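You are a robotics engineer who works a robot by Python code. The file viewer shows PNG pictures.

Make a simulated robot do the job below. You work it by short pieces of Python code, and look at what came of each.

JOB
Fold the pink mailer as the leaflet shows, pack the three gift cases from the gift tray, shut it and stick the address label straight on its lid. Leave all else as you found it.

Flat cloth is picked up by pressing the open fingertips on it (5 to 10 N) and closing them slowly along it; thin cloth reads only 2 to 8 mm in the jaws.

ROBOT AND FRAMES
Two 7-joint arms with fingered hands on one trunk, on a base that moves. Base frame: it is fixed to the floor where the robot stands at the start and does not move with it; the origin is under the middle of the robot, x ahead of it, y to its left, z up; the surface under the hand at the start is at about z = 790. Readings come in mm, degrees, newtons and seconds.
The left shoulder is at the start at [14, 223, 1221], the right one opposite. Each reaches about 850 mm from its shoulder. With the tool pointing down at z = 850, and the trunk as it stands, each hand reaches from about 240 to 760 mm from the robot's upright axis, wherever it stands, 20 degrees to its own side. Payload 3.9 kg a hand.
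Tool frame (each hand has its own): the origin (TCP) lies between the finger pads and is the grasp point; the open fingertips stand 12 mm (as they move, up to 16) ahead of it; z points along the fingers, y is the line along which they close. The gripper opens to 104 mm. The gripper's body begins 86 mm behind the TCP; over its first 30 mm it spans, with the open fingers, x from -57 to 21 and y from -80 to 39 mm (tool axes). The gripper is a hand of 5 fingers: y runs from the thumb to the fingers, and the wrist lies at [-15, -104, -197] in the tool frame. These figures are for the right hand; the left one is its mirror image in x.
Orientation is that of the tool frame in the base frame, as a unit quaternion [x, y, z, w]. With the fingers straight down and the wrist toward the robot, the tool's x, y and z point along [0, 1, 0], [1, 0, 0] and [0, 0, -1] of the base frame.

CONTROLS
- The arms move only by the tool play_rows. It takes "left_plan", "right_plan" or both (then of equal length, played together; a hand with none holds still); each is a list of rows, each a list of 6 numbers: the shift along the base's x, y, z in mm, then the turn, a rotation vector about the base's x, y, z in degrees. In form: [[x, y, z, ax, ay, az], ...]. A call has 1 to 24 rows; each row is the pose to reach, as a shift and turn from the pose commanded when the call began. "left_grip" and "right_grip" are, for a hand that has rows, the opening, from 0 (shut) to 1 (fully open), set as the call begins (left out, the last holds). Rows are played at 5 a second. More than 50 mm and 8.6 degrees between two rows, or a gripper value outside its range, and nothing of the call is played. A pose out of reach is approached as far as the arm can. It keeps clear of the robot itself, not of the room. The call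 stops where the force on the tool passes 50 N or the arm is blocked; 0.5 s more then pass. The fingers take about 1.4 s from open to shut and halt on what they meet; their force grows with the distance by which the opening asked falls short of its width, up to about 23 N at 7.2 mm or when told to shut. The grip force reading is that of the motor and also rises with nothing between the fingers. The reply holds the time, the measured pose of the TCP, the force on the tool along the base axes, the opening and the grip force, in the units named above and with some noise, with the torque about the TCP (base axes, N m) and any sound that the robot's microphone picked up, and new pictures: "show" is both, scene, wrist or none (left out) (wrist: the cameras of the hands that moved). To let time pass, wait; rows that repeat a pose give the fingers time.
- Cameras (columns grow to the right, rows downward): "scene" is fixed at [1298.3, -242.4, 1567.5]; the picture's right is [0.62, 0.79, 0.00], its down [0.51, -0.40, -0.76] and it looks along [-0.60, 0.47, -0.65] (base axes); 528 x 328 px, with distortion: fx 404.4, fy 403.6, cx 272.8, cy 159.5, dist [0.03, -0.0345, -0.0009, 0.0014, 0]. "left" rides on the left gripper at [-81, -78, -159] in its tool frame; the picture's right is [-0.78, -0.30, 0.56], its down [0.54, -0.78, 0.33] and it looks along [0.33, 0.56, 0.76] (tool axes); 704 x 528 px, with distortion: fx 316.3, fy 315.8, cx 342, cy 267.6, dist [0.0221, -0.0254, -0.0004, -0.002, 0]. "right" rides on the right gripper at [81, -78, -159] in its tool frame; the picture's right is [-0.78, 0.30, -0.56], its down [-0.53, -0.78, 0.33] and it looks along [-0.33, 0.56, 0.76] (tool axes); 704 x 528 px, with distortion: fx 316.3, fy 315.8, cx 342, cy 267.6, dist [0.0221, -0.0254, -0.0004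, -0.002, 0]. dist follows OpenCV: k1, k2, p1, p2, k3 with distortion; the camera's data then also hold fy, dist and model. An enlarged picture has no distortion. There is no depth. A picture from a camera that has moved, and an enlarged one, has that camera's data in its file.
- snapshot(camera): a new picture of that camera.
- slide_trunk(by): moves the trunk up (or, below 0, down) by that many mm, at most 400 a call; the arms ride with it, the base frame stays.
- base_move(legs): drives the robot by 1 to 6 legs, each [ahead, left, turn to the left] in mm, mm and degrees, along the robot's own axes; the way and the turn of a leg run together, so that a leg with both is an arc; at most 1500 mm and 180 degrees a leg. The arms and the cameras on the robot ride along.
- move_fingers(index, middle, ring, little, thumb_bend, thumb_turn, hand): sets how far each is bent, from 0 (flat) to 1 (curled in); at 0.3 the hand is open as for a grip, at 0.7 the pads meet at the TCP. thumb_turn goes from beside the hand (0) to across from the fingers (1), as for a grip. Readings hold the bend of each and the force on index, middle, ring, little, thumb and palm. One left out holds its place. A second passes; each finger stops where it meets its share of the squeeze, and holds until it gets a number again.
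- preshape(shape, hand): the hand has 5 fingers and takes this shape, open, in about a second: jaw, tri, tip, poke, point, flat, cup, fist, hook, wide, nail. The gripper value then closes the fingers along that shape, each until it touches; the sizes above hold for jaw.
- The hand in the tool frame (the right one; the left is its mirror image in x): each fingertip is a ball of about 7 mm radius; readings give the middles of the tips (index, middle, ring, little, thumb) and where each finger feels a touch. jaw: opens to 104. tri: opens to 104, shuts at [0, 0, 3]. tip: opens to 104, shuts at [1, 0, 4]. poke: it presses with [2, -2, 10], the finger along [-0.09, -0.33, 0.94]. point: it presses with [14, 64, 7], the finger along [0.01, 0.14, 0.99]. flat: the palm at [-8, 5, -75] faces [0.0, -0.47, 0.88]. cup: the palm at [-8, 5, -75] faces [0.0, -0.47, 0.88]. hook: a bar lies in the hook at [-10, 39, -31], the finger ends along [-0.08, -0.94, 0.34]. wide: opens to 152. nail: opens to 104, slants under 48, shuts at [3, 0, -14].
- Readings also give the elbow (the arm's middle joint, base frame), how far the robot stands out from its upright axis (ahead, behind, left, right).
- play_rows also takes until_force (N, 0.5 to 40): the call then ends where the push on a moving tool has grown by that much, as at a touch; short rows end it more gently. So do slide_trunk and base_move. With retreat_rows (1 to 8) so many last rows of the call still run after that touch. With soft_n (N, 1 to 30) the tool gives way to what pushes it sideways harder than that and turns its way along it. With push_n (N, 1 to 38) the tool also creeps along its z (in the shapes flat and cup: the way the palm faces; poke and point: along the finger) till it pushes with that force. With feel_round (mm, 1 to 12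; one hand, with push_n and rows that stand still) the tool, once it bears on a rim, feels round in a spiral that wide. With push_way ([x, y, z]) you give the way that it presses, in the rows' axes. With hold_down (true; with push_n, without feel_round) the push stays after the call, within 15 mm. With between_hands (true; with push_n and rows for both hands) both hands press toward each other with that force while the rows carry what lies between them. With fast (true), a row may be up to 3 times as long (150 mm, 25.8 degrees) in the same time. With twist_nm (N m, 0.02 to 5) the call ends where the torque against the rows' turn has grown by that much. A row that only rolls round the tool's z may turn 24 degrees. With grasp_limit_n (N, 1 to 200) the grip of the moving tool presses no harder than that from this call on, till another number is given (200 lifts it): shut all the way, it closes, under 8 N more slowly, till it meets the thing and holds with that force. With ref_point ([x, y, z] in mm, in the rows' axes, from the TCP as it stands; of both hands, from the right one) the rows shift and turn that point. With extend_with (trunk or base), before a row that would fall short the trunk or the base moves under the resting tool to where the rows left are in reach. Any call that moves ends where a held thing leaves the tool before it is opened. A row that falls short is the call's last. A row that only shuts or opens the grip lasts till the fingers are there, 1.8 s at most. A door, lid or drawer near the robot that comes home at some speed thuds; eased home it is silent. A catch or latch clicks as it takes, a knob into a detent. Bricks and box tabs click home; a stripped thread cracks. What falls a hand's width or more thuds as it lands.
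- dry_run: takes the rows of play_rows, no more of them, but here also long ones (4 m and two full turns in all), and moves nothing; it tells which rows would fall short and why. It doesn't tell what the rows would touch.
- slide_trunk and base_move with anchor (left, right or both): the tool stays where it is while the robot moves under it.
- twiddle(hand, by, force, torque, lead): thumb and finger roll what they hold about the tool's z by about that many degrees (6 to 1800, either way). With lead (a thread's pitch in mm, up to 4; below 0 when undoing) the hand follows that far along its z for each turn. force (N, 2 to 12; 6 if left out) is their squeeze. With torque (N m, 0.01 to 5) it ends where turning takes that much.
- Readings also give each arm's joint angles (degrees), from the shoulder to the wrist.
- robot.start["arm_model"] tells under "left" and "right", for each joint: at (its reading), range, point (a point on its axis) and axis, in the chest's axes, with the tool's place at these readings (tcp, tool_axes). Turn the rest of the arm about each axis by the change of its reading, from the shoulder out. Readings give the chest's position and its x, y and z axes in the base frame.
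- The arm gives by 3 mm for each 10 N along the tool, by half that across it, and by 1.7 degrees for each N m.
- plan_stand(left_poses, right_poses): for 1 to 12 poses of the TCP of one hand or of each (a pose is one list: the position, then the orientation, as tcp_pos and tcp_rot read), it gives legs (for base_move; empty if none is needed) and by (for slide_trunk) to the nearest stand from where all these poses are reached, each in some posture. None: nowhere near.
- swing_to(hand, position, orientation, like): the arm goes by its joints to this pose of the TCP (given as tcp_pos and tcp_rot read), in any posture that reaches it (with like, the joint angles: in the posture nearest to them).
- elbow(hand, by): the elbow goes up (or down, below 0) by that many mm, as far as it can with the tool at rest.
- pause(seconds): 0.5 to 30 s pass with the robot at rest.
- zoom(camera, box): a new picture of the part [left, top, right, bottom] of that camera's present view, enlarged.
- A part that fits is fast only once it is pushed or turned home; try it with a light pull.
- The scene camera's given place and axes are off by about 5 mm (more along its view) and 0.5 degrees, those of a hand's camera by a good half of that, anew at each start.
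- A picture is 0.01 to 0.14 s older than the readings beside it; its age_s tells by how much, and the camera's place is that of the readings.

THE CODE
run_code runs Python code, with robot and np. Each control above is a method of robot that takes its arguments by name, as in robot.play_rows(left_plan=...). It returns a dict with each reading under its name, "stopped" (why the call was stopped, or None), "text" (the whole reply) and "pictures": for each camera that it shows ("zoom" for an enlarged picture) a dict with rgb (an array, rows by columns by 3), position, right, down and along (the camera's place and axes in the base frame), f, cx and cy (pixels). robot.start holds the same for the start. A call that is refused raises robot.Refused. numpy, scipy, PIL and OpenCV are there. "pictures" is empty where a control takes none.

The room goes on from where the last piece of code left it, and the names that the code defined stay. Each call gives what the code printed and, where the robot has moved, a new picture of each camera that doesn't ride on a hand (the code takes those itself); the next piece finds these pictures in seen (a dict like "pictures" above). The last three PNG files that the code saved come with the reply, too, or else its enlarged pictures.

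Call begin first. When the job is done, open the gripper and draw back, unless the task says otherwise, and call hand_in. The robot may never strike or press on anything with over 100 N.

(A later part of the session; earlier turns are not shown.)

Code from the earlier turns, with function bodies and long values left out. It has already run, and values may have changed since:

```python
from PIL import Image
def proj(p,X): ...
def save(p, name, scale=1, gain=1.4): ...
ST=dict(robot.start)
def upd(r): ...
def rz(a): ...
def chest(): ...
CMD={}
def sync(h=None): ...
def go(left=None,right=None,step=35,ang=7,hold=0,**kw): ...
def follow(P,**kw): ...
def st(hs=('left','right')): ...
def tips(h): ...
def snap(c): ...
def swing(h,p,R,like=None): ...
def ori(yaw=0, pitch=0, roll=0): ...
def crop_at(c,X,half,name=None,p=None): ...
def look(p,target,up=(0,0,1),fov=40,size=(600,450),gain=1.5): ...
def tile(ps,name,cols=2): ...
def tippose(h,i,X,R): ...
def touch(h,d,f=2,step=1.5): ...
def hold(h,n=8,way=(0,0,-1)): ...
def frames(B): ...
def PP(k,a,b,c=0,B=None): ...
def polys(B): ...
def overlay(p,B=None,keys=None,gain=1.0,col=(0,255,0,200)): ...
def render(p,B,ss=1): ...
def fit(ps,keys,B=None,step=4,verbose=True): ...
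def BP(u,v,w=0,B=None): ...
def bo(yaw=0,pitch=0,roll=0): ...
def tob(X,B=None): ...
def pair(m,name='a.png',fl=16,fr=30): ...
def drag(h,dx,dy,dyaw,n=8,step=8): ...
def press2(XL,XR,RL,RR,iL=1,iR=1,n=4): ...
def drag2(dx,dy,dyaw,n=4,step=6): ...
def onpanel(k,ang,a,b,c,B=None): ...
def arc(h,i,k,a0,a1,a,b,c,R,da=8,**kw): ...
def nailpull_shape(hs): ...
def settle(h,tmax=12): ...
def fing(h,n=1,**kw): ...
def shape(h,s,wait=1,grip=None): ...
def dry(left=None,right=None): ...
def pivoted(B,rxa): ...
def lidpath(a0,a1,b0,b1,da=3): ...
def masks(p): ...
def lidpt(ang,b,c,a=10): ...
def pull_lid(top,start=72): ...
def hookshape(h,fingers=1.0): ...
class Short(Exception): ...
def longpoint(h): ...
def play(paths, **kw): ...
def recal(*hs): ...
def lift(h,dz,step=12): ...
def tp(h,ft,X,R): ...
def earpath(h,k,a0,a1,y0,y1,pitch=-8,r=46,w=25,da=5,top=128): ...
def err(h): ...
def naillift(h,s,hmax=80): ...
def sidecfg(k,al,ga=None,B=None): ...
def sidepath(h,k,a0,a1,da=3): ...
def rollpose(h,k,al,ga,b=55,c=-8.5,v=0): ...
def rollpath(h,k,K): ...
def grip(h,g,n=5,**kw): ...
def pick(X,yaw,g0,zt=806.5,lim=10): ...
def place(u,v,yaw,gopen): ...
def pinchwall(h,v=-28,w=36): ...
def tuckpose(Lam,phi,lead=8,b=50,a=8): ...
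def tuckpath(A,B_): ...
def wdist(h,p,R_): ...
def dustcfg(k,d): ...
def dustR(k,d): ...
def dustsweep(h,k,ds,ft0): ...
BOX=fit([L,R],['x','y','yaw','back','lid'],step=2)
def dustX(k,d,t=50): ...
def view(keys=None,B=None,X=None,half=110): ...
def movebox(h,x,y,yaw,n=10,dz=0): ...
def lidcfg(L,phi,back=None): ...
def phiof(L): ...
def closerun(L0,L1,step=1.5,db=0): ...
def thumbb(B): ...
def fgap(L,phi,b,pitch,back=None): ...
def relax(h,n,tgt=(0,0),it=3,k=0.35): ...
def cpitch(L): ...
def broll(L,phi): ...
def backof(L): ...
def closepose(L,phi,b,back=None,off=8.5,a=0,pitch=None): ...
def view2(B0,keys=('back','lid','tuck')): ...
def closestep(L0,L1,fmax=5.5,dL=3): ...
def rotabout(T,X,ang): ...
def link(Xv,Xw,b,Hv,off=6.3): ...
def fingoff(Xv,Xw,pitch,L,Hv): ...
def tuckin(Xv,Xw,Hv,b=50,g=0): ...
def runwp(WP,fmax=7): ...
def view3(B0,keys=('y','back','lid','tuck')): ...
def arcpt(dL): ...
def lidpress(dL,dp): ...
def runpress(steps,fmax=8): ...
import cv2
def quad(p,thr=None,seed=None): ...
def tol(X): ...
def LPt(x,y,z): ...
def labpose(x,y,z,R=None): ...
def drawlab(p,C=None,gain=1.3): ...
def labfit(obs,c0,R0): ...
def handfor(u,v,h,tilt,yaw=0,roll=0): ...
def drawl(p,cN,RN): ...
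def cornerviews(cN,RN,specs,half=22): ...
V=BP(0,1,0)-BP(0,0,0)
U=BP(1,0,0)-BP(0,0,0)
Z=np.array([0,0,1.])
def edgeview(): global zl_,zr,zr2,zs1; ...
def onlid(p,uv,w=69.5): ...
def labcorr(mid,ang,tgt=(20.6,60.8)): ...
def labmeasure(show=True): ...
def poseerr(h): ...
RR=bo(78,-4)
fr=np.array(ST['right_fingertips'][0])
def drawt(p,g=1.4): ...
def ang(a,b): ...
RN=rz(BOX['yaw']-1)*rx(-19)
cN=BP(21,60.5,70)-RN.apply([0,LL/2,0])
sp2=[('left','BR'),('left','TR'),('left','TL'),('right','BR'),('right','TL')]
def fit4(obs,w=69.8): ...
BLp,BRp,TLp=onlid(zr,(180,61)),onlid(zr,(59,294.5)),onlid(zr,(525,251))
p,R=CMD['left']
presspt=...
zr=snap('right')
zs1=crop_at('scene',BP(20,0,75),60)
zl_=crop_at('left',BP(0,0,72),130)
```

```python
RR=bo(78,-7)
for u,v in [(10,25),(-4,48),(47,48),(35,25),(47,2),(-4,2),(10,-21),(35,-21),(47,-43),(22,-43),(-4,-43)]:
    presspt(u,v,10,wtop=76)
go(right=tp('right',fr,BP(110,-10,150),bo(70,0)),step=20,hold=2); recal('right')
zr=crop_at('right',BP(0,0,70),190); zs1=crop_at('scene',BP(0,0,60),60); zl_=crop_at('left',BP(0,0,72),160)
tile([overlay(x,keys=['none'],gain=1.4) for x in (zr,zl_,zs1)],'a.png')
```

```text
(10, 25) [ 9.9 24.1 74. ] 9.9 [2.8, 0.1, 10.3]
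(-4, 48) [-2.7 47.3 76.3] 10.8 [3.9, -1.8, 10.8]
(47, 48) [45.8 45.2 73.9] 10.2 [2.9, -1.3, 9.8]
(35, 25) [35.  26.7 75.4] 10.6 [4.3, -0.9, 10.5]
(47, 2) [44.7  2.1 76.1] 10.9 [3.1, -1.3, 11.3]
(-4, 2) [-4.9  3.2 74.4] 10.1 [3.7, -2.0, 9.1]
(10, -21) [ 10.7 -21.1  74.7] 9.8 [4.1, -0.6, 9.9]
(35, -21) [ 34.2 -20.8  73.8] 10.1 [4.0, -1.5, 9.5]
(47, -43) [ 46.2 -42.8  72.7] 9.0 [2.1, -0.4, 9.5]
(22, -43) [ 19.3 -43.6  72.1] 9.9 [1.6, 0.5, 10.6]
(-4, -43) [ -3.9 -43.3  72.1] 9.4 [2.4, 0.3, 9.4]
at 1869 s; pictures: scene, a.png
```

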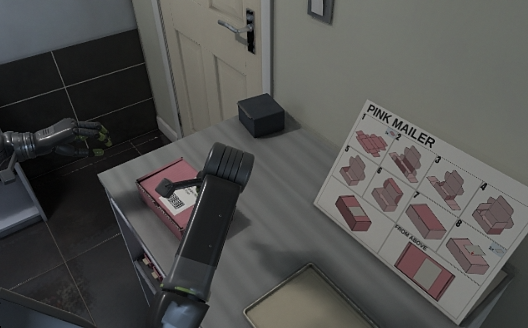

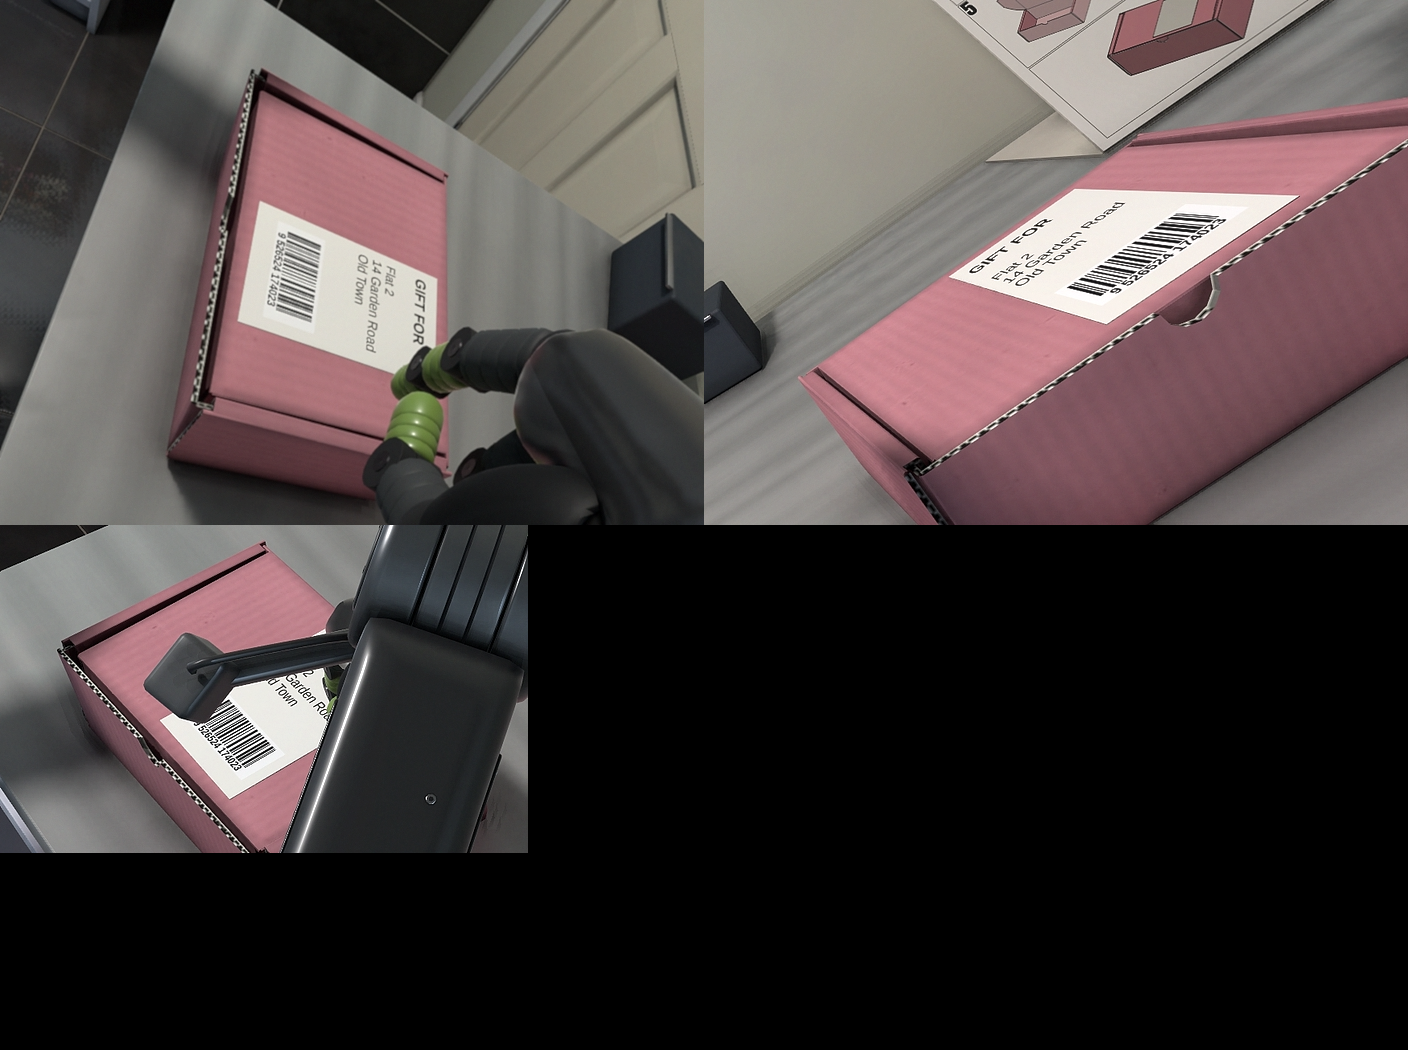

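```python
ps=snap('scene'); pr=snap('right'); pl=snap('left')
def wallgap(p=None):
    z=crop_at('right',BP(85,-66,70),35); return z
g0=wallgap()
shape('left','point'); fl=np.array(ST['left_fingertips'][0]); RL=bo(-40,18)
Tl0=tp('left',fl,BP(-60,-120,90),RL); Tl1=tp('left',fl,BP(-30,-92,57),RL)
print(dry(left=[Tl0,Tl1]),wdist('left',*Tl1))
go(right=tp('right',fr,BP(22,5,90),RR),step=15,hold=1); go(right=tp('right',fr,BP(22,5,79),RR),step=4,hold=1)
r=play({'right':[CMD['right']]*9},push_n=16,push_way=[0,0,-1],hold_down=True); relax('right',16,it=2)
go(left=Tl0,step=20); go(left=Tl1,step=10,hold=2); recal('left'); st()
g1=crop_at('right',BP(-20,-70,65),120); g2=crop_at('scene',BP(-20,-70,60),50)
tile([overlay(x,keys=['none'],gain=1.4) for x in (g0,g1,g2)],'a.png')
```

```text
every row is in reach
left fingertips at the last pose, as now bent (base frame): [[573.0, -73.0, 850.0], [505.0, -128.0, 882.0], [490.0, -122.0, 886.0], [479.0, -117.0, 891.0], [554.0, -107.0, 865.0]]
None 305.90694323557926
[ 2.4 -0.6  0. ] [21.8  5.5 73.3] [4.7, -0.8, 14.7] [14.3, 64.0, 0.4]
[ 1.8 -0.   0. ] [20.8  6.6 72.6] [3.0, -1.9, 15.9] [14.2, 65.8, -1.4]
left: p=[ 527.4 -112.5  830.4] ypr=[-35.8  18.6   0.5] F=[0.9 0.7 0. ] op=0.0 ff=[0.0, 0.1, 0.0, 0.0, 0.0, 0.0] q=[ 39  54 -87 130 -11 -47  69] elb=[ 131 -304 1052]
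right: p=[682.7  35.  871.6] ypr=[82.2 -4.1 -0.2] F=[ 1.  -0.5 16.7] op=0.0 ff=[16.5, 0.0, 0.0, 0.1, 0.0, 0.0] q=[ 49  24 -48  84  70 -78 -42] elb=[ 956 -202 1018]
at 1888 s; pictures: scene, a.png
```

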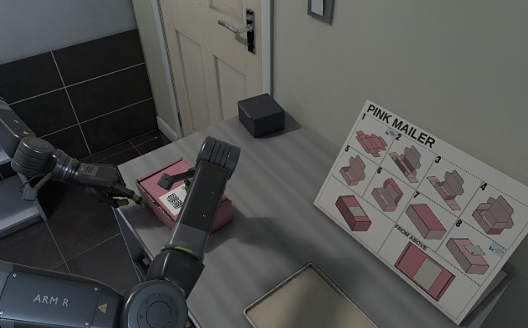

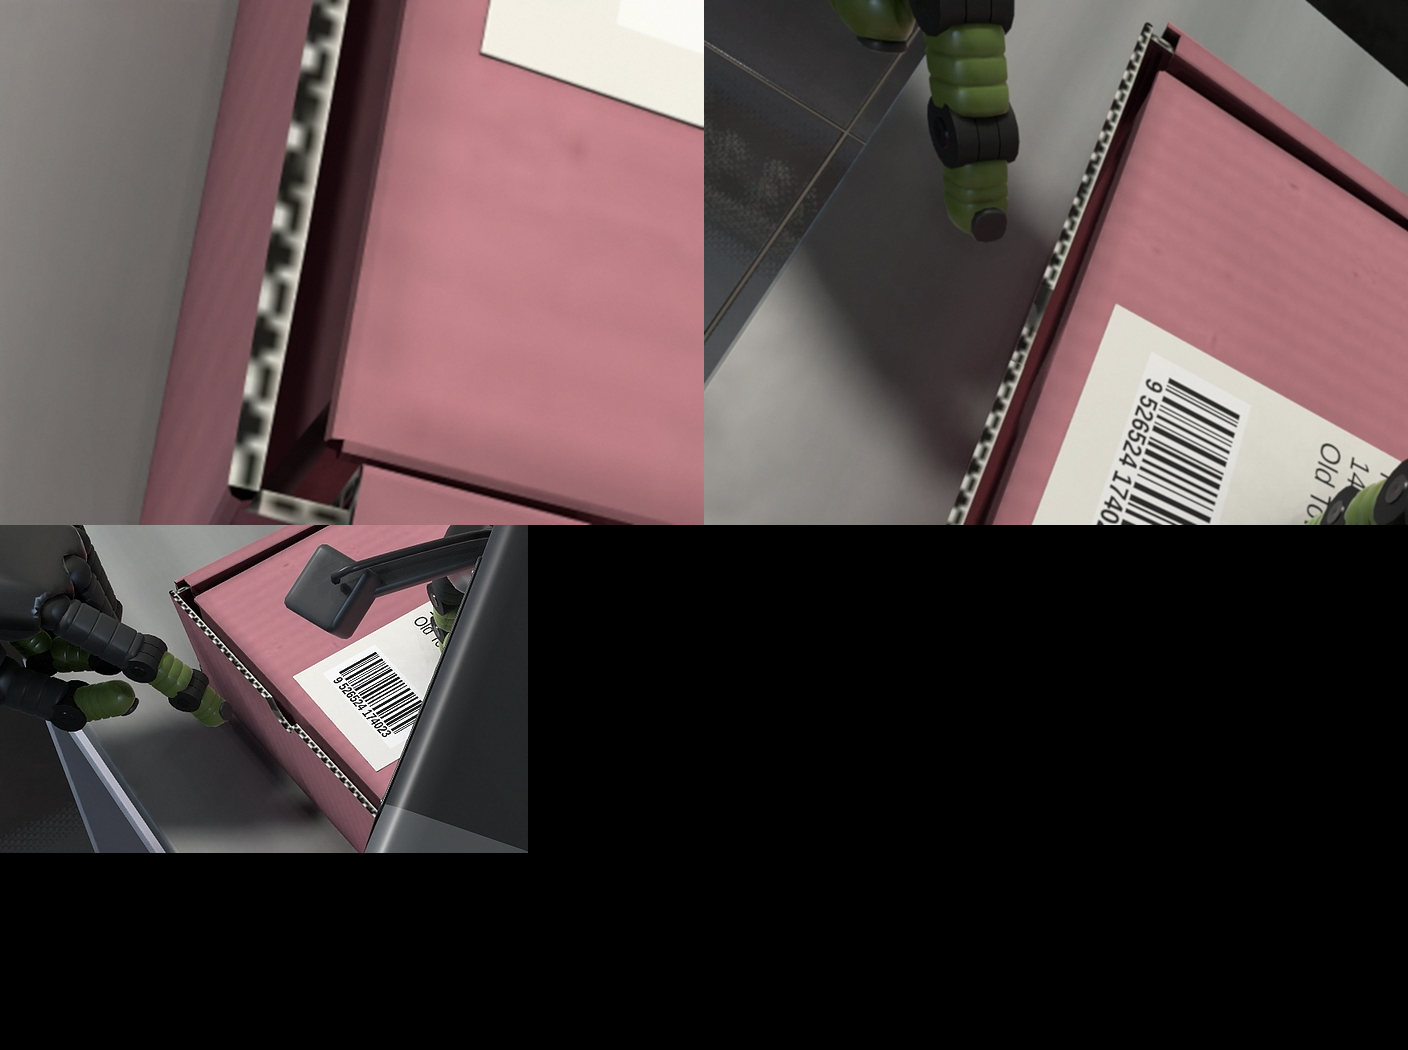

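```python
gs=[crop_at('right',BP(40,-68,70),50)]
for v in [-84,-82,-80,-78,-76,-74,-72]:
    go(left=tp('left',fl,BP(-28,v,57),RL),step=1.5,hold=2)
    print(v,tob(tips('left'))[0],ST['left_finger forces'][0],ST['left_contact_force'],ST['right_contact_force'])
    if ST['left_finger forces'][0]>3.8: break
gs.append(crop_at('right',BP(40,-68,70),50))
go(left=tp('left',fl,BP(-28,-92,57),RL),step=2,hold=2)
gs.append(crop_at('right',BP(40,-68,70),50))
tile([overlay(x,keys=['none'],gain=1.4).resize((469,352)) for x in gs],'a.png',cols=3)
```

```text
-84 [-28.1 -84.4  55.4] 0.1 [0.2, 0.0, -0.3] [-1.0, -0.1, 15.2]
-82 [-28.6 -82.3  57. ] 0.1 [0.2, -0.3, 0.1] [-0.9, -0.3, 15.7]
-80 [-28.5 -80.8  55.3] 0.1 [-0.1, 0.6, 0.7] [-0.3, -0.4, 16.6]
-78 [-30.2 -81.   55.3] 1.3 [-0.4, -1.0, 0.6] [-1.3, -0.1, 15.6]
-76 [-30.  -80.1  57.3] 3.0 [-1.2, -2.8, 1.0] [-0.5, 0.6, 17.0]
-74 [-28.5 -76.3  56.2] 3.7 [-0.3, -4.2, 0.7] [-0.1, -1.1, 16.0]
-72 [-28.4 -76.3  56.6] 5.4 [-1.1, -6.2, 0.6] [0.8, 0.2, 16.5]
at 1900 s; pictures: scene, a.png
```

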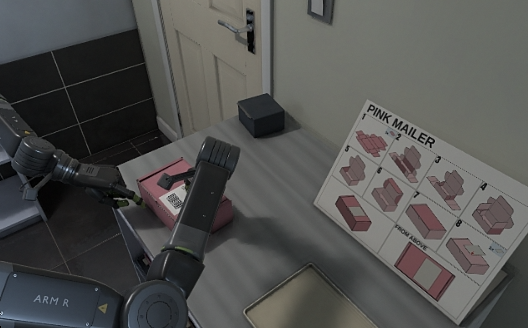

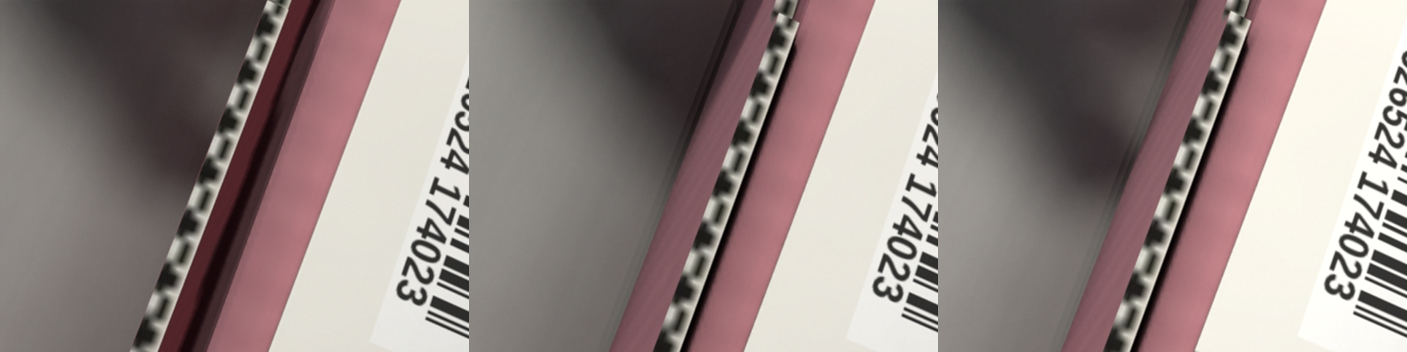

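```python
r=play({'right':[CMD['right']]*6},push_n=1,push_way=[0,0,-1]); lift('right',18,step=3)
go(left=tp('left',fl,BP(-60,-115,100),RL),step=12)
RL=bo(-80,-5)
go(left=tp('left',fl,BP(-125,-30,110),RL),right=tp('right',fr,BP(105,-3,100),RR),step=15,hold=1); recal('left','right')
ps=snap('scene'); pr=snap('right'); pl=snap('left')
go(left=tp('left',fl,BP(-105,-2,86),RL),right=tp('right',fr,BP(105,-3,86),RR),step=6,hold=3)
print(tob(tips('left'))[0],tob(tips('right'))[0])
ims=[]
for cam,X in (('left',BP(-105,0,70)),('right',BP(105,0,70)),('left',BP(105,0,70)),('right',BP(-105,0,70))):
    q=crop_at(cam,X,100); ims.append(overlay(q,keys=['pl','pr'],gain=1.5,col=(0,255,0,110)))
tile(ims,'a.png')
```

```text
[-105.9   -2.4   84.7] [104.8  -4.7  86.3]
Traceback (most recent call last):
  File "code201", line 10, in <module>
    q=crop_at(cam,X,100); ims.append(overlay(q,keys=['pl','pr'],gain=1.5,col=(0,255,0,110)))
  File "code13", line 15, in crop_at
    p=p or snap(c); u,v=proj(p,X)[0]; H,W=p['rgb'].shape[:2]
                        ~~~~^^^^^
  File "code4", line 11, in proj
    c,R,K,d=cam(p); X=np.atleast_2d(np.array(X,float)); Y=(X-c)@R.T
            ~~~^^^
TypeError: 'str' object is not callable
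at 1915 s; pictures: scene
```

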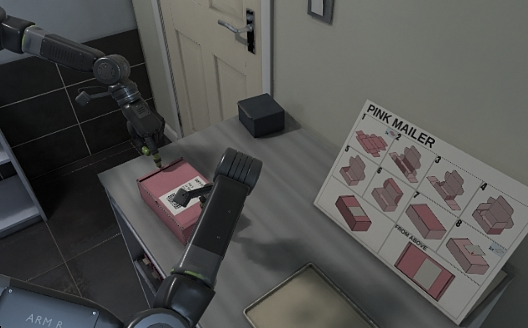

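```python
def cam(p):
    R=np.array([p['right'],p['down'],p['along']],float)
    K=np.array([[p['f'],0,p['cx']],[0,p.get('fy',p['f']) or p['f'],p['cy']],[0,0,1]],float)
    d=p.get('dist',None); d=np.zeros(5) if d is None else np.array(d,float)
    return np.array(p['position'],float),R,K,d
ims=[]
for cm,X in (('left',BP(-105,0,70)),('right',BP(105,0,70)),('left',BP(105,0,70)),('right',BP(-105,0,70))):
    q=crop_at(cm,X,100); ims.append(overlay(q,keys=['pl','pr'],gain=1.5,col=(0,255,0,110)))
tile(ims,'a.png')
```

```text
at 1915 s; pictures: a.png
```

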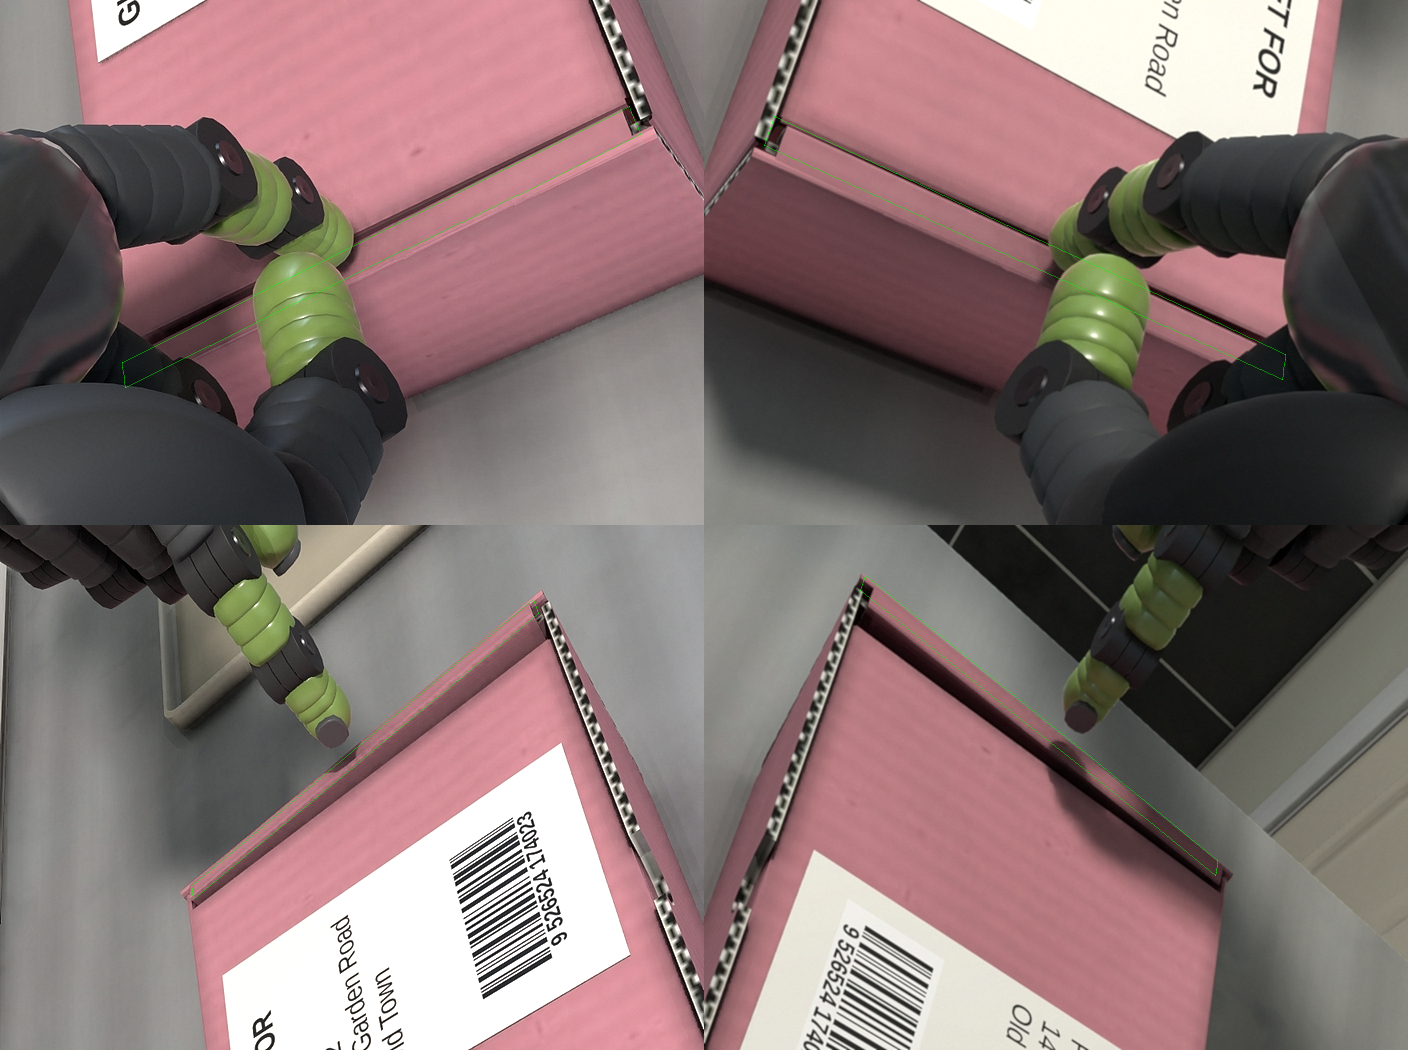

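```python
go(left=tp('left',fl,BP(-105.5,-2,81),RL),right=tp('right',fr,BP(105.5,-3,81),RR),step=3,hold=2)
r=play({'right':[CMD['right']]*10},push_n=16,push_way=[0,0,-1]); print(tob(tips('right'))[0],ST['right_contact_force'])
r=play({'right':[CMD['right']]*5},push_n=1,push_way=[0,0,-1]); lift('right',14,step=3)
r=play({'left':[CMD['left']]*10},push_n=18,push_way=[0,0,-1],hold_down=True); print(tob(tips('left'))[0],ST['left_contact_force'])
relax('left',18,it=2)
def wipe(u,v0,v1,n=5):
    go(right=tp('right',fr,BP(u,v0,88),RR),step=12,hold=1); go(right=tp('right',fr,BP(u,v0,78),RR),step=4,hold=1)
    play({'right':[CMD['right']]*6},push_n=n,push_way=[0,0,-1])
    p,R=CMD['right']; P=[(p+V*(v1-v0)*k/20,R) for k in range(1,21)]
    play({'right':P},push_n=n,push_way=[0,0,-1]); print(u,tob(tips('right'))[0],ST['right_contact_force'],ST['right_finger forces'][0],ST['left_contact_force'])
    p,R=CMD['right']; play({'right':[(p+Z*k,R) for k in (2,4,7,11,14)]})
q0=crop_at('left',BP(20,0,68),130)
wipe(21,48,-44)
q1=crop_at('left',BP(20,0,68),130)
tile([overlay(x,keys=['none'],gain=1.3) for x in (q0,q1)],'a.png')
```

```text
[104.3  -2.2  74.5] [2.6, -1.1, 16.4]
[-103.8   -0.9   74.6] [-2.7, -2.2, 16.6]
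[-0.5 -0.4  0. ] [-104.    -1.9   75. ] [-1.7, -2.6, 17.0] [-13.7, 62.0, -0.7]
21 [ 21.  -41.9  72.1] [-0.3, 2.2, 3.4] 4.1 [-0.6, -0.7, 18.2]
at 1940 s; pictures: scene, a.png
```

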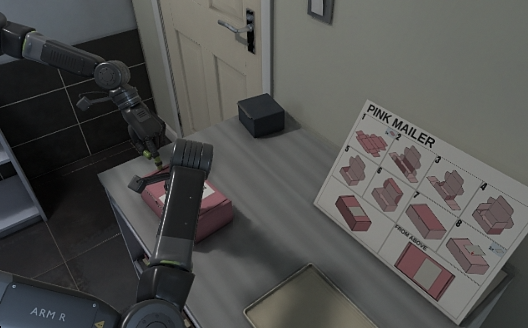

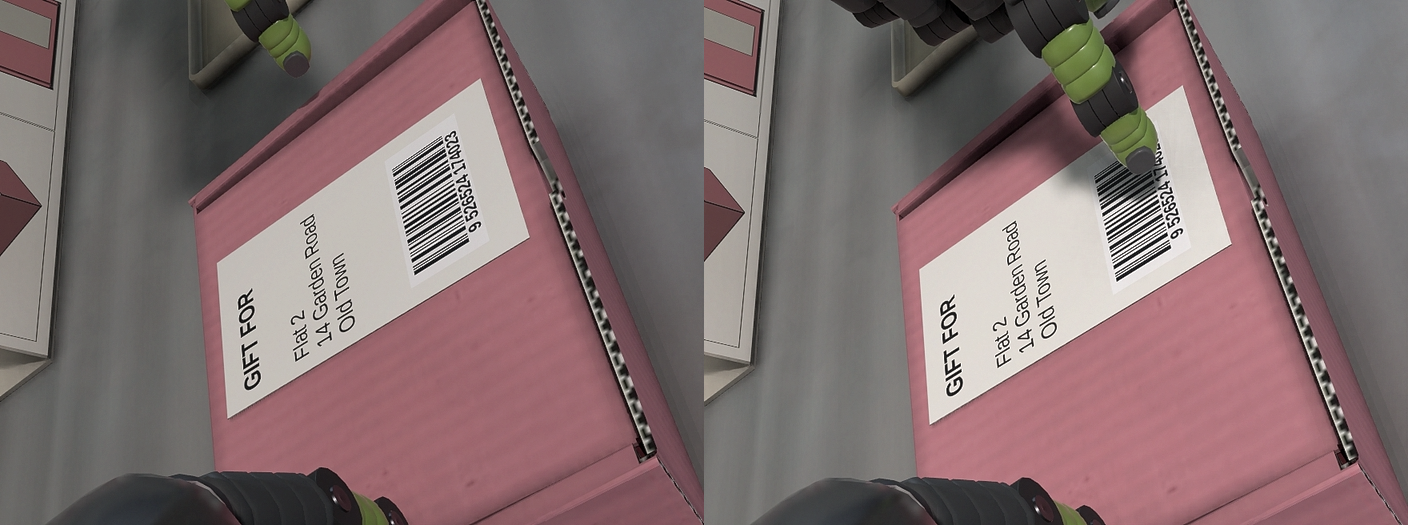

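```python
wipe(-4,48,-44,6); wipe(46,48,-44,6)
go(right=tp('right',fr,BP(150,-30,150),bo(65,5)),step=20,hold=1)
sync('left'); r=play({'left':[CMD['left']]*7},push_n=1,push_way=[0,0,-1]); lift('left',25,step=3)
go(left=tp('left',fl,BP(-150,-30,150),bo(-65,5)),step=20,hold=2); recal('left','right')
upd(robot.pause(seconds=10))
zr=crop_at('right',BP(0,0,60),170); zl_=crop_at('left',BP(0,0,60),170)
tile([overlay(x,keys=['none'],gain=1.4) for x in (zl_,zr)],'a.png'); st()
```

```text
-4 [ -3.6 -42.5  72.8] [0.7, 1.7, 6.0] 5.9 [0.5, -1.0, 17.5]
46 [ 46.1 -44.5  71.5] [0.4, 1.4, 4.3] 4.5 [-0.2, 0.3, 18.0]
left: p=[388.5 -37.9 936. ] ypr=[-60.9   5.3   0.2] F=[ 0.4 -0.4 -1.5] op=0.1 ff=[0.0, 0.0, 0.0, 0.1, 0.0, 0.0] q=[  88   71 -104  115  101  -36  -27] elb=[  84 -307 1199]
right: p=[812.8  -9.3 932.4] ypr=[69.5  4.3  0.2] F=[0.2 0.6 0.3] op=96.1 ff=[0.0, 0.1, 0.0, 0.0, 0.1, 0.0] q=[ 35  47 -29 104  83 -76 -37] elb=[1064 -291 1031]
at 1986 s; pictures: scene, a.png
```

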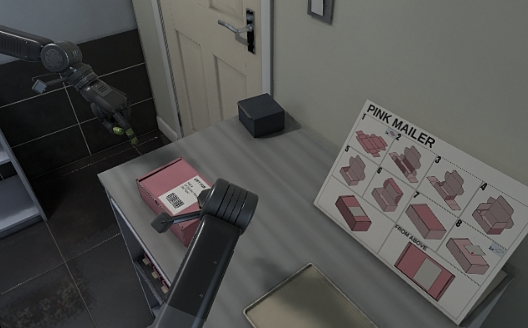

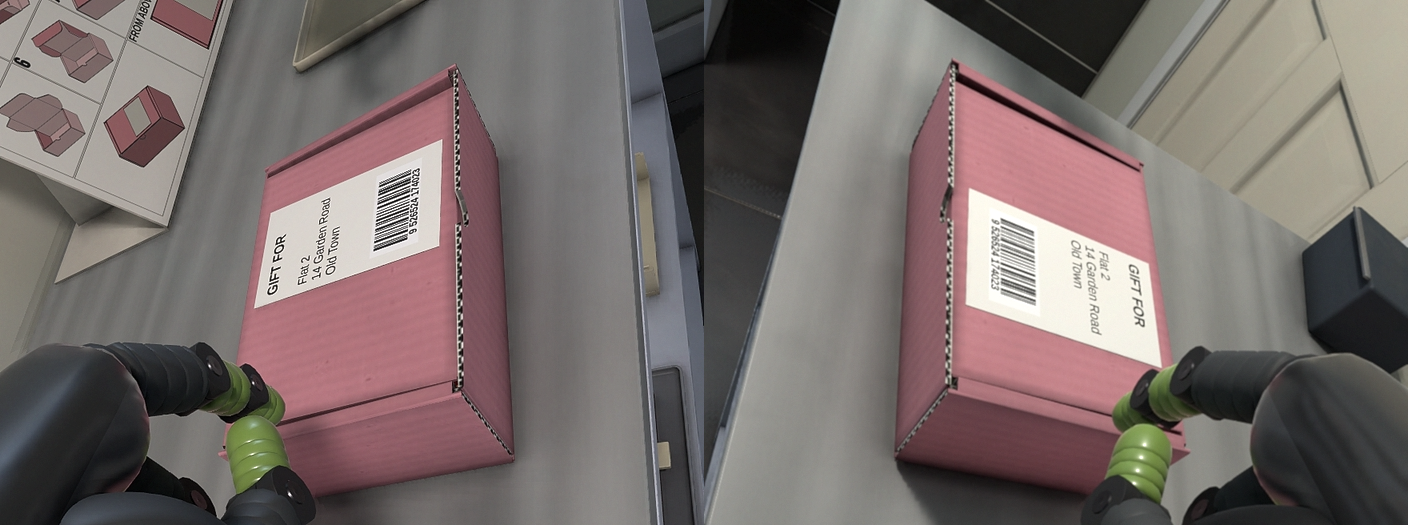

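```python
def lidw(v): return 70-4.0*(67-v)/131
def onl(p,uv):
    X=onlid(p,uv,68)
    for i in range(2): X=onlid(p,uv,lidw(X[1]))
    return X
c4=[onl(zl_,uv) for uv in [(254.5,309),(270,213),(442.5,140),(438.5,247)]]; print('label',np.array(c4),np.mean(c4,0),ang(c4[0],c4[1]),ang(c4[3],c4[0]),ang(c4[2],c4[1]))
k=[onlid(zl_,uv,69) for uv in [(461,392),(456,68)]]; print('front wall',k,ang(*k))
upd(robot.elbow(hand='left',by=-170)); sync()
go(left=(np.array([340,-110,1010.]),ori(-25,25)),right=(np.array([900,-110,1010.]),ori(25,25)),step=20,hold=1)
shape('left','jaw',grip=1.0); shape('right','jaw',grip=1.0)
r=upd(robot.base_move(legs=[[-150,0,0]])); print(r['stopped']); sync()
upd(robot.pause(seconds=5)); st()
ps=snap('scene'); s0=robot.start['pictures']['scene']
tile([overlay(x,keys=['none'],gain=1.4).resize((792,492)) for x in (s0,ps)],'a.png')
q=crop_at('scene',BP(0,0,45),62,'b.png')
```

```text
label [[-16.5  58.7]
 [ 61.1  58.3]
 [ 56.1 -57.9]
 [-19.9 -56.1]] [20.2  0.7] -0.25 88.31 87.57
front wall [array([-109.3,  -68.1]), array([106.2, -67. ])] 0.28
  >> left hand out of reach, approached as far as the arm can: row 8 (row 8: joint 4 at its end (1 is at the shoulder); short by 7.0 mm and 2.0 degrees)
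Traceback (most recent call last):
  File "code206", line 9, in <module>
    go(left=(np.array([340,-110,1010.]),ori(-25,25)),right=(np.array([900,-110,1010.]),ori(25,25)),step=20,hold=1)
    ~~^^^^^^^^^^^^^^^^^^^^^^^^^^^^^^^^^^^^^^^^^^^^^^^^^^^^^^^^^^^^^^^^^^^^^^^^^^^^^^^^^^^^^^^^^^^^^^^^^^^^^^^^^^^^
  File "code9", line 33, in go
    return follow(P,**kw)
  File "code9", line 37, in follow
    r=play({h:P[h][i:i+24] for h in P},**kw)
  File "code63", line 15, in play
    sync(); raise Short('fell short')
            ^^^^^^^^^^^^^^^^^^^^^^^^^
Short: fell short
at 1992 s; pictures: scene
```

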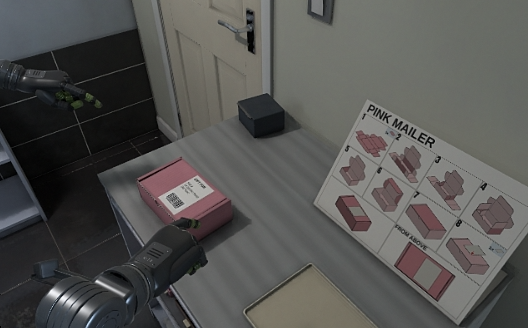

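```python
shape('left','jaw',grip=1.0); shape('right','jaw',grip=1.0)
T=(BP(120,75,215),bo(35,0)); print(dry(right=[T]))
go(right=T,step=25,hold=3); upd(robot.pause(seconds=1))
pr=snap('right'); print(tob(pr['position']))
q=crop_at('right',BP(0,0,68),150); save(q,'a.png',2,1.4)
```

```text
every row is in reach
right fingertips at the last pose, as now bent (base frame): [[672.0, 147.0, 1004.0], [685.0, 158.0, 1003.0], [697.0, 169.0, 1007.0], [712.0, 175.0, 1025.0], [750.0, 59.0, 1004.0]]
None
[100.6 -33.  374. ]
at 2004 s; pictures: scene, a.png
```

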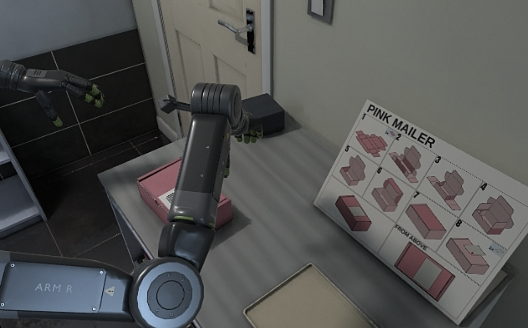

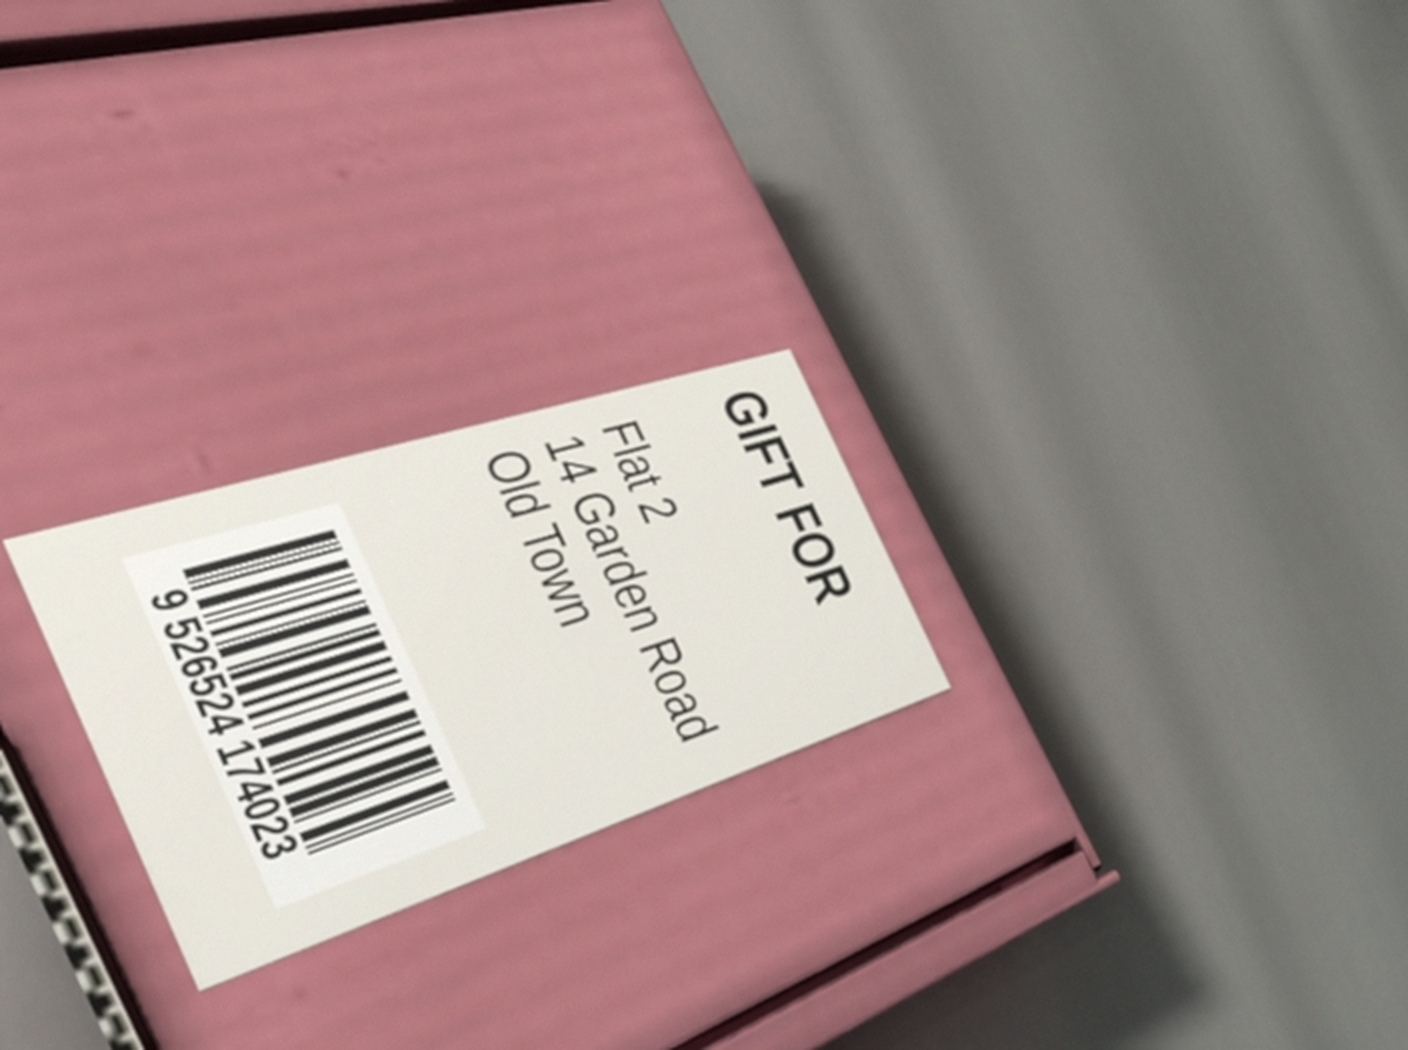

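```python
s=0.5*1056/1050
def P2(x,y): return onl(q,(x*0.5,y*s))
TLq,TRq,BRq,BLq=P2(791,349),P2(950,687),P2(199,991),P2(3,540)
print('label',np.array([TLq,TRq,BRq,BLq]),'centre',np.mean([TLq,TRq,BRq,BLq],0)); print('angles',ang(TLq,TRq),ang(BLq,BRq),ang(BLq,TLq)-90,ang(BRq,TRq)-90)
print('lid left edge',P2(0,69),P2(610,2),ang(P2(0,69),P2(610,2))-90,'right edge',P2(670,1049),P2(1074,839),ang(P2(670,1049),P2(1074,839))-90,'back',ang(P2(663,0),P2(1100,862)))
go(right=(np.array([900,-50,1030.]),ori(25,20)),step=25,hold=1)
r=upd(robot.base_move(legs=[[-150,0,0]])); print(r['stopped']); sync()
upd(robot.pause(seconds=8)); st()
ps=snap('scene'); s0=robot.start['pictures']['scene']
tile([overlay(x,keys=['none'],gain=1.4).resize((704,437)) for x in (s0,ps)],'a.png')
qq=crop_at('scene',BP(0,0,45),62); save(qq,'b.png',2)
```

```text
label [[-17.   57.6]
 [ 59.5  55.5]
 [ 57.5 -58.8]
 [-18.9 -57. ]] centre [20.3 -0.7]
angles -1.55 -1.35 -0.9399999999999977 -1.0100000000000051
lid left edge [-98.4 -33.4] [-98.6  56.7] 0.1599999999999966 right edge [ 98.  -10.6] [97.9 63.5] 0.04999999999999716 back -0.06
None
left: p=[ 340.5 -253.3 1004.7] ypr=[-27.3  23.9   0.3] F=[0.2 0.3 1.6] op=98.0 ff=[0.1, 0.1, 0.0, 0.1, 0.1, 0.0] q=[-26  50  28 143  61 -54   2] elb=[ 128 -654 1025]
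right: p=[ 901.3 -197.8 1031. ] ypr=[25.  20.2 -0.1] F=[ 0.  -0.5  0.4] op=95.9 ff=[0.0, 0.0, 0.0, 0.0, 0.0, 0.0] q=[-11  70  15 133  64 -50  14] elb=[1140 -590 1104]
at 2021 s; pictures: scene, a.png, b.png
```

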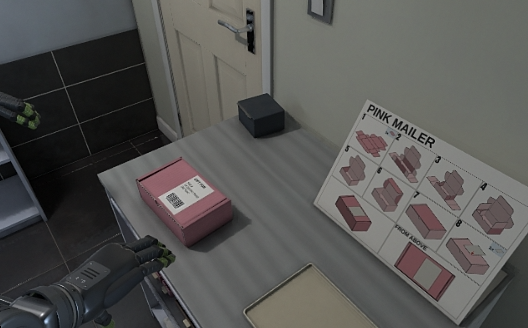

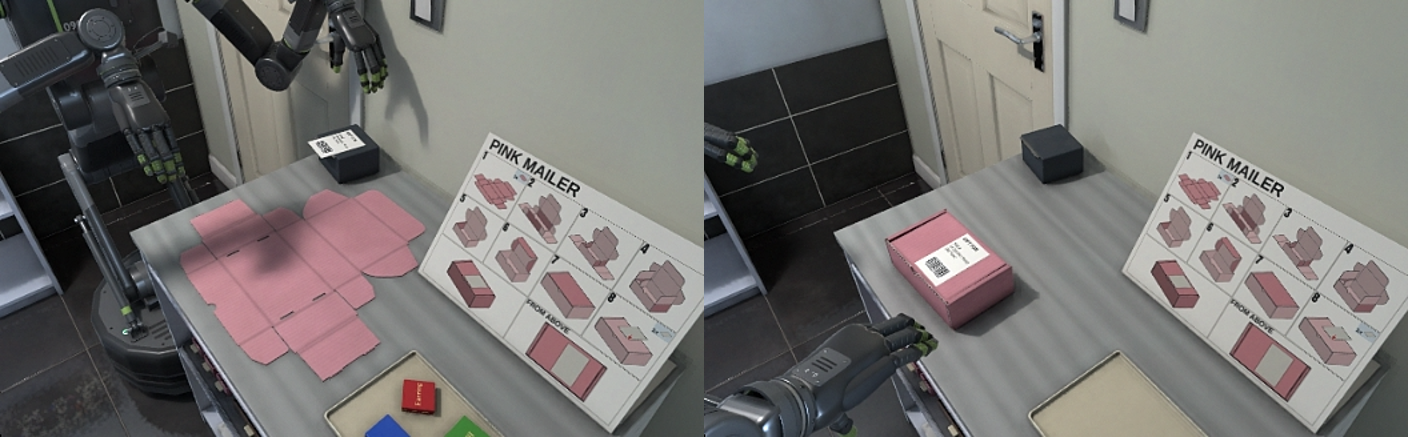

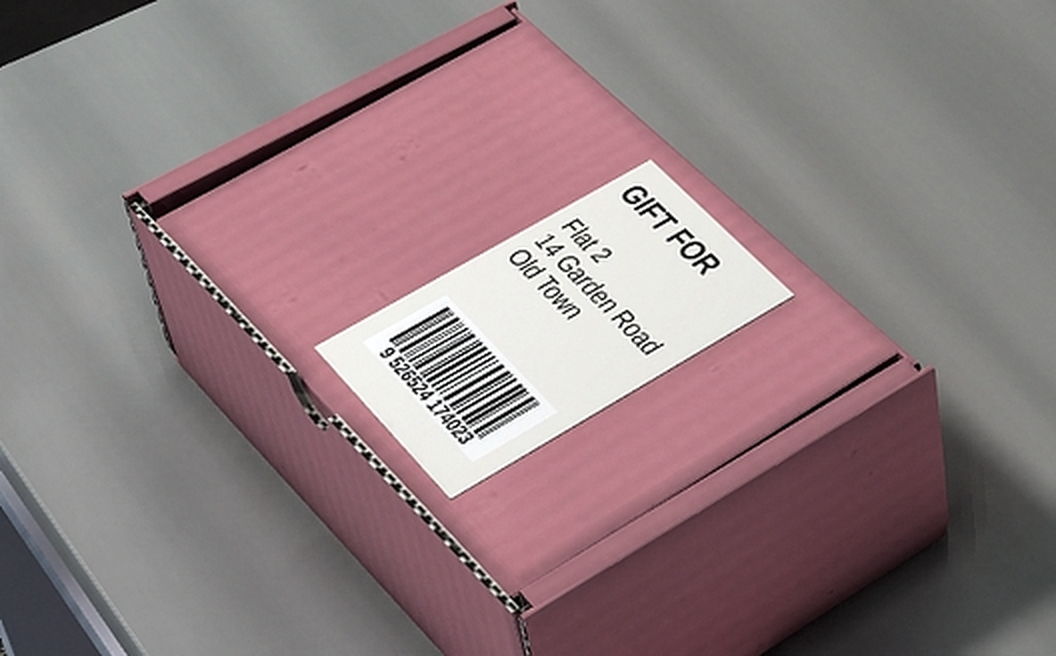

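```python
def rectify(p,s=4):
    us=np.arange(-115,115,1/s); vs=np.arange(78,-78,-1/s); UU,VV=np.meshgrid(us,vs); W=70-4.0*(67-VV)/131
    Rb=rz(BOX['yaw']).as_matrix(); X=np.stack([UU,VV,W],-1).reshape(-1,3)@Rb.T+[BOX['x'],BOX['y'],BOX['z']]
    uv=proj(p,X).reshape(*UU.shape,2).astype(np.float32)
    return cv2.remap(p['rgb'],uv[...,0],uv[...,1],cv2.INTER_LINEAR),us,vs
def margins(p):
    im,us,vs=rectify(p); im=im.astype(float); r,g=im[...,0],im[...,1]; white=(g>0.85*r)&(g>115); pink=(r>1.25*g)&(r>60)
    out=[]
    for u in (-10,20,50):
        j=np.argmin(abs(us-u)); col=white[:,j-3:j+4].mean(1)>0.5; pk=pink[:,j-3:j+4].mean(1)>0.5
        vb=vs[np.argmax(pk)]; idx=np.where(col&(vs<vb-2)&(vs>-62))[0]; out.append((round(vb-vs[idx[0]],2),round(vs[idx[0]],1),round(vs[idx[-1]],1)))
    return [tuple(float(x) for x in o) for o in out]
for n,p in (('before wipes L',q0),('after 1 L',q1),('after 3 L',zl_),('after 3 R',zr),('final R',q)): print(n,margins(p))
tile([Image.fromarray(np.clip(rectify(p,3)[0]*1.3,0,255).astype(np.uint8)) for p in (q0,q1,zl_,q)],'a.png')
```

```text
before wipes L [(7.5, 58.2, -57.5), (8.5, 57.2, -58.2), (9.0, 56.5, -59.0)]
after 1 L [(7.5, 59.2, -56.2), (8.25, 58.5, -57.0), (9.0, 57.8, -57.8)]
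after 3 L [(7.5, 59.2, -56.5), (8.25, 58.8, -56.8), (9.0, 58.2, -57.5)]
after 3 R [(7.25, 61.5, -54.5), (8.0, 60.8, -55.2), (8.75, 60.0, -55.8)]
final R [(8.75, 57.2, -57.0), (9.5, 56.5, -57.8), (10.25, 56.0, -58.2)]
at 2021 s; pictures: a.png
```

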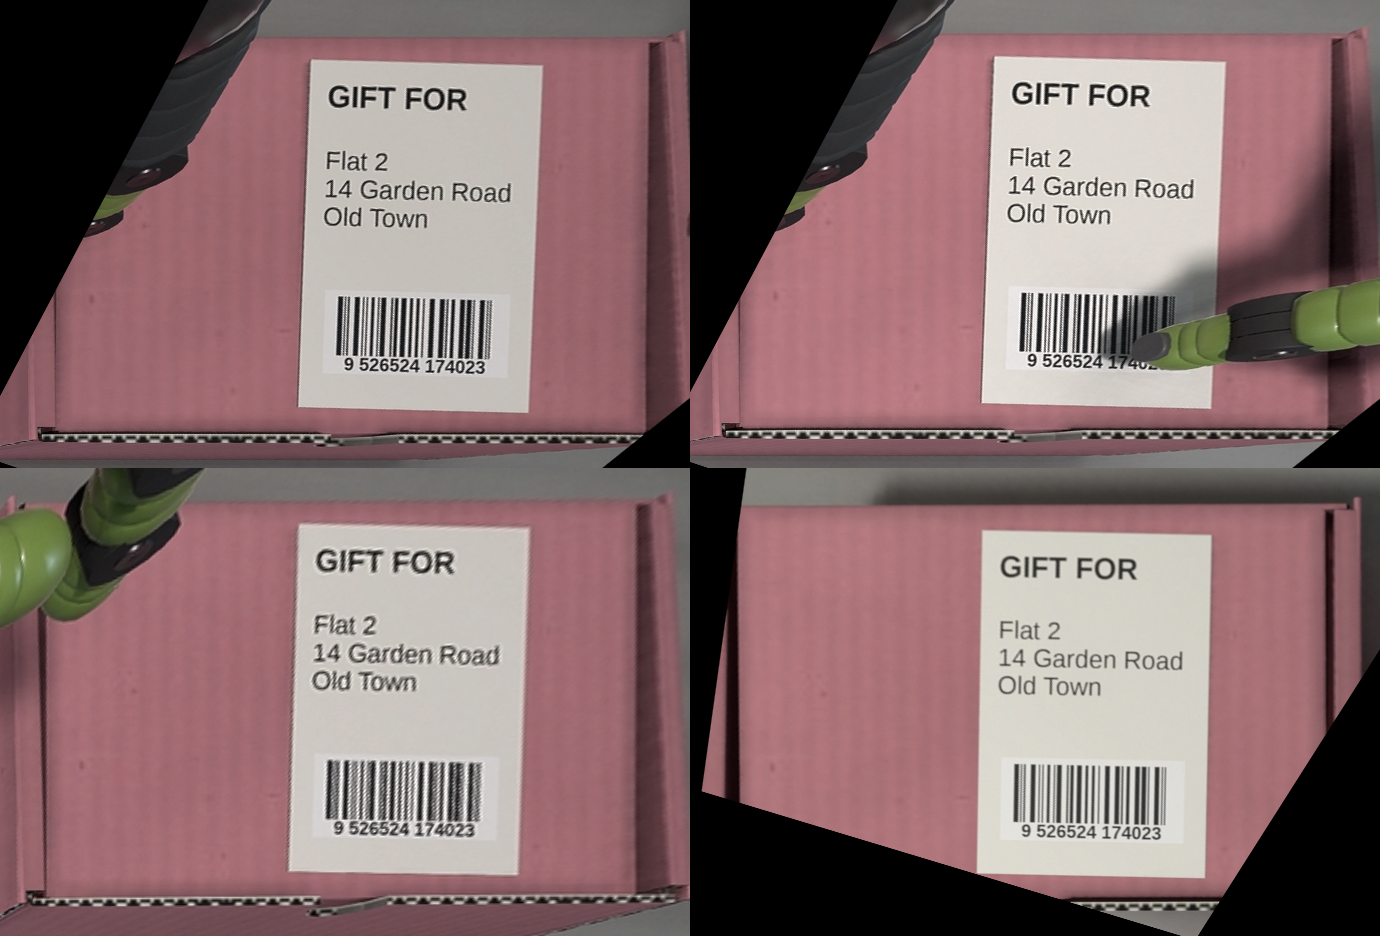

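Request:
hand_in()

```text
Handed in.
```

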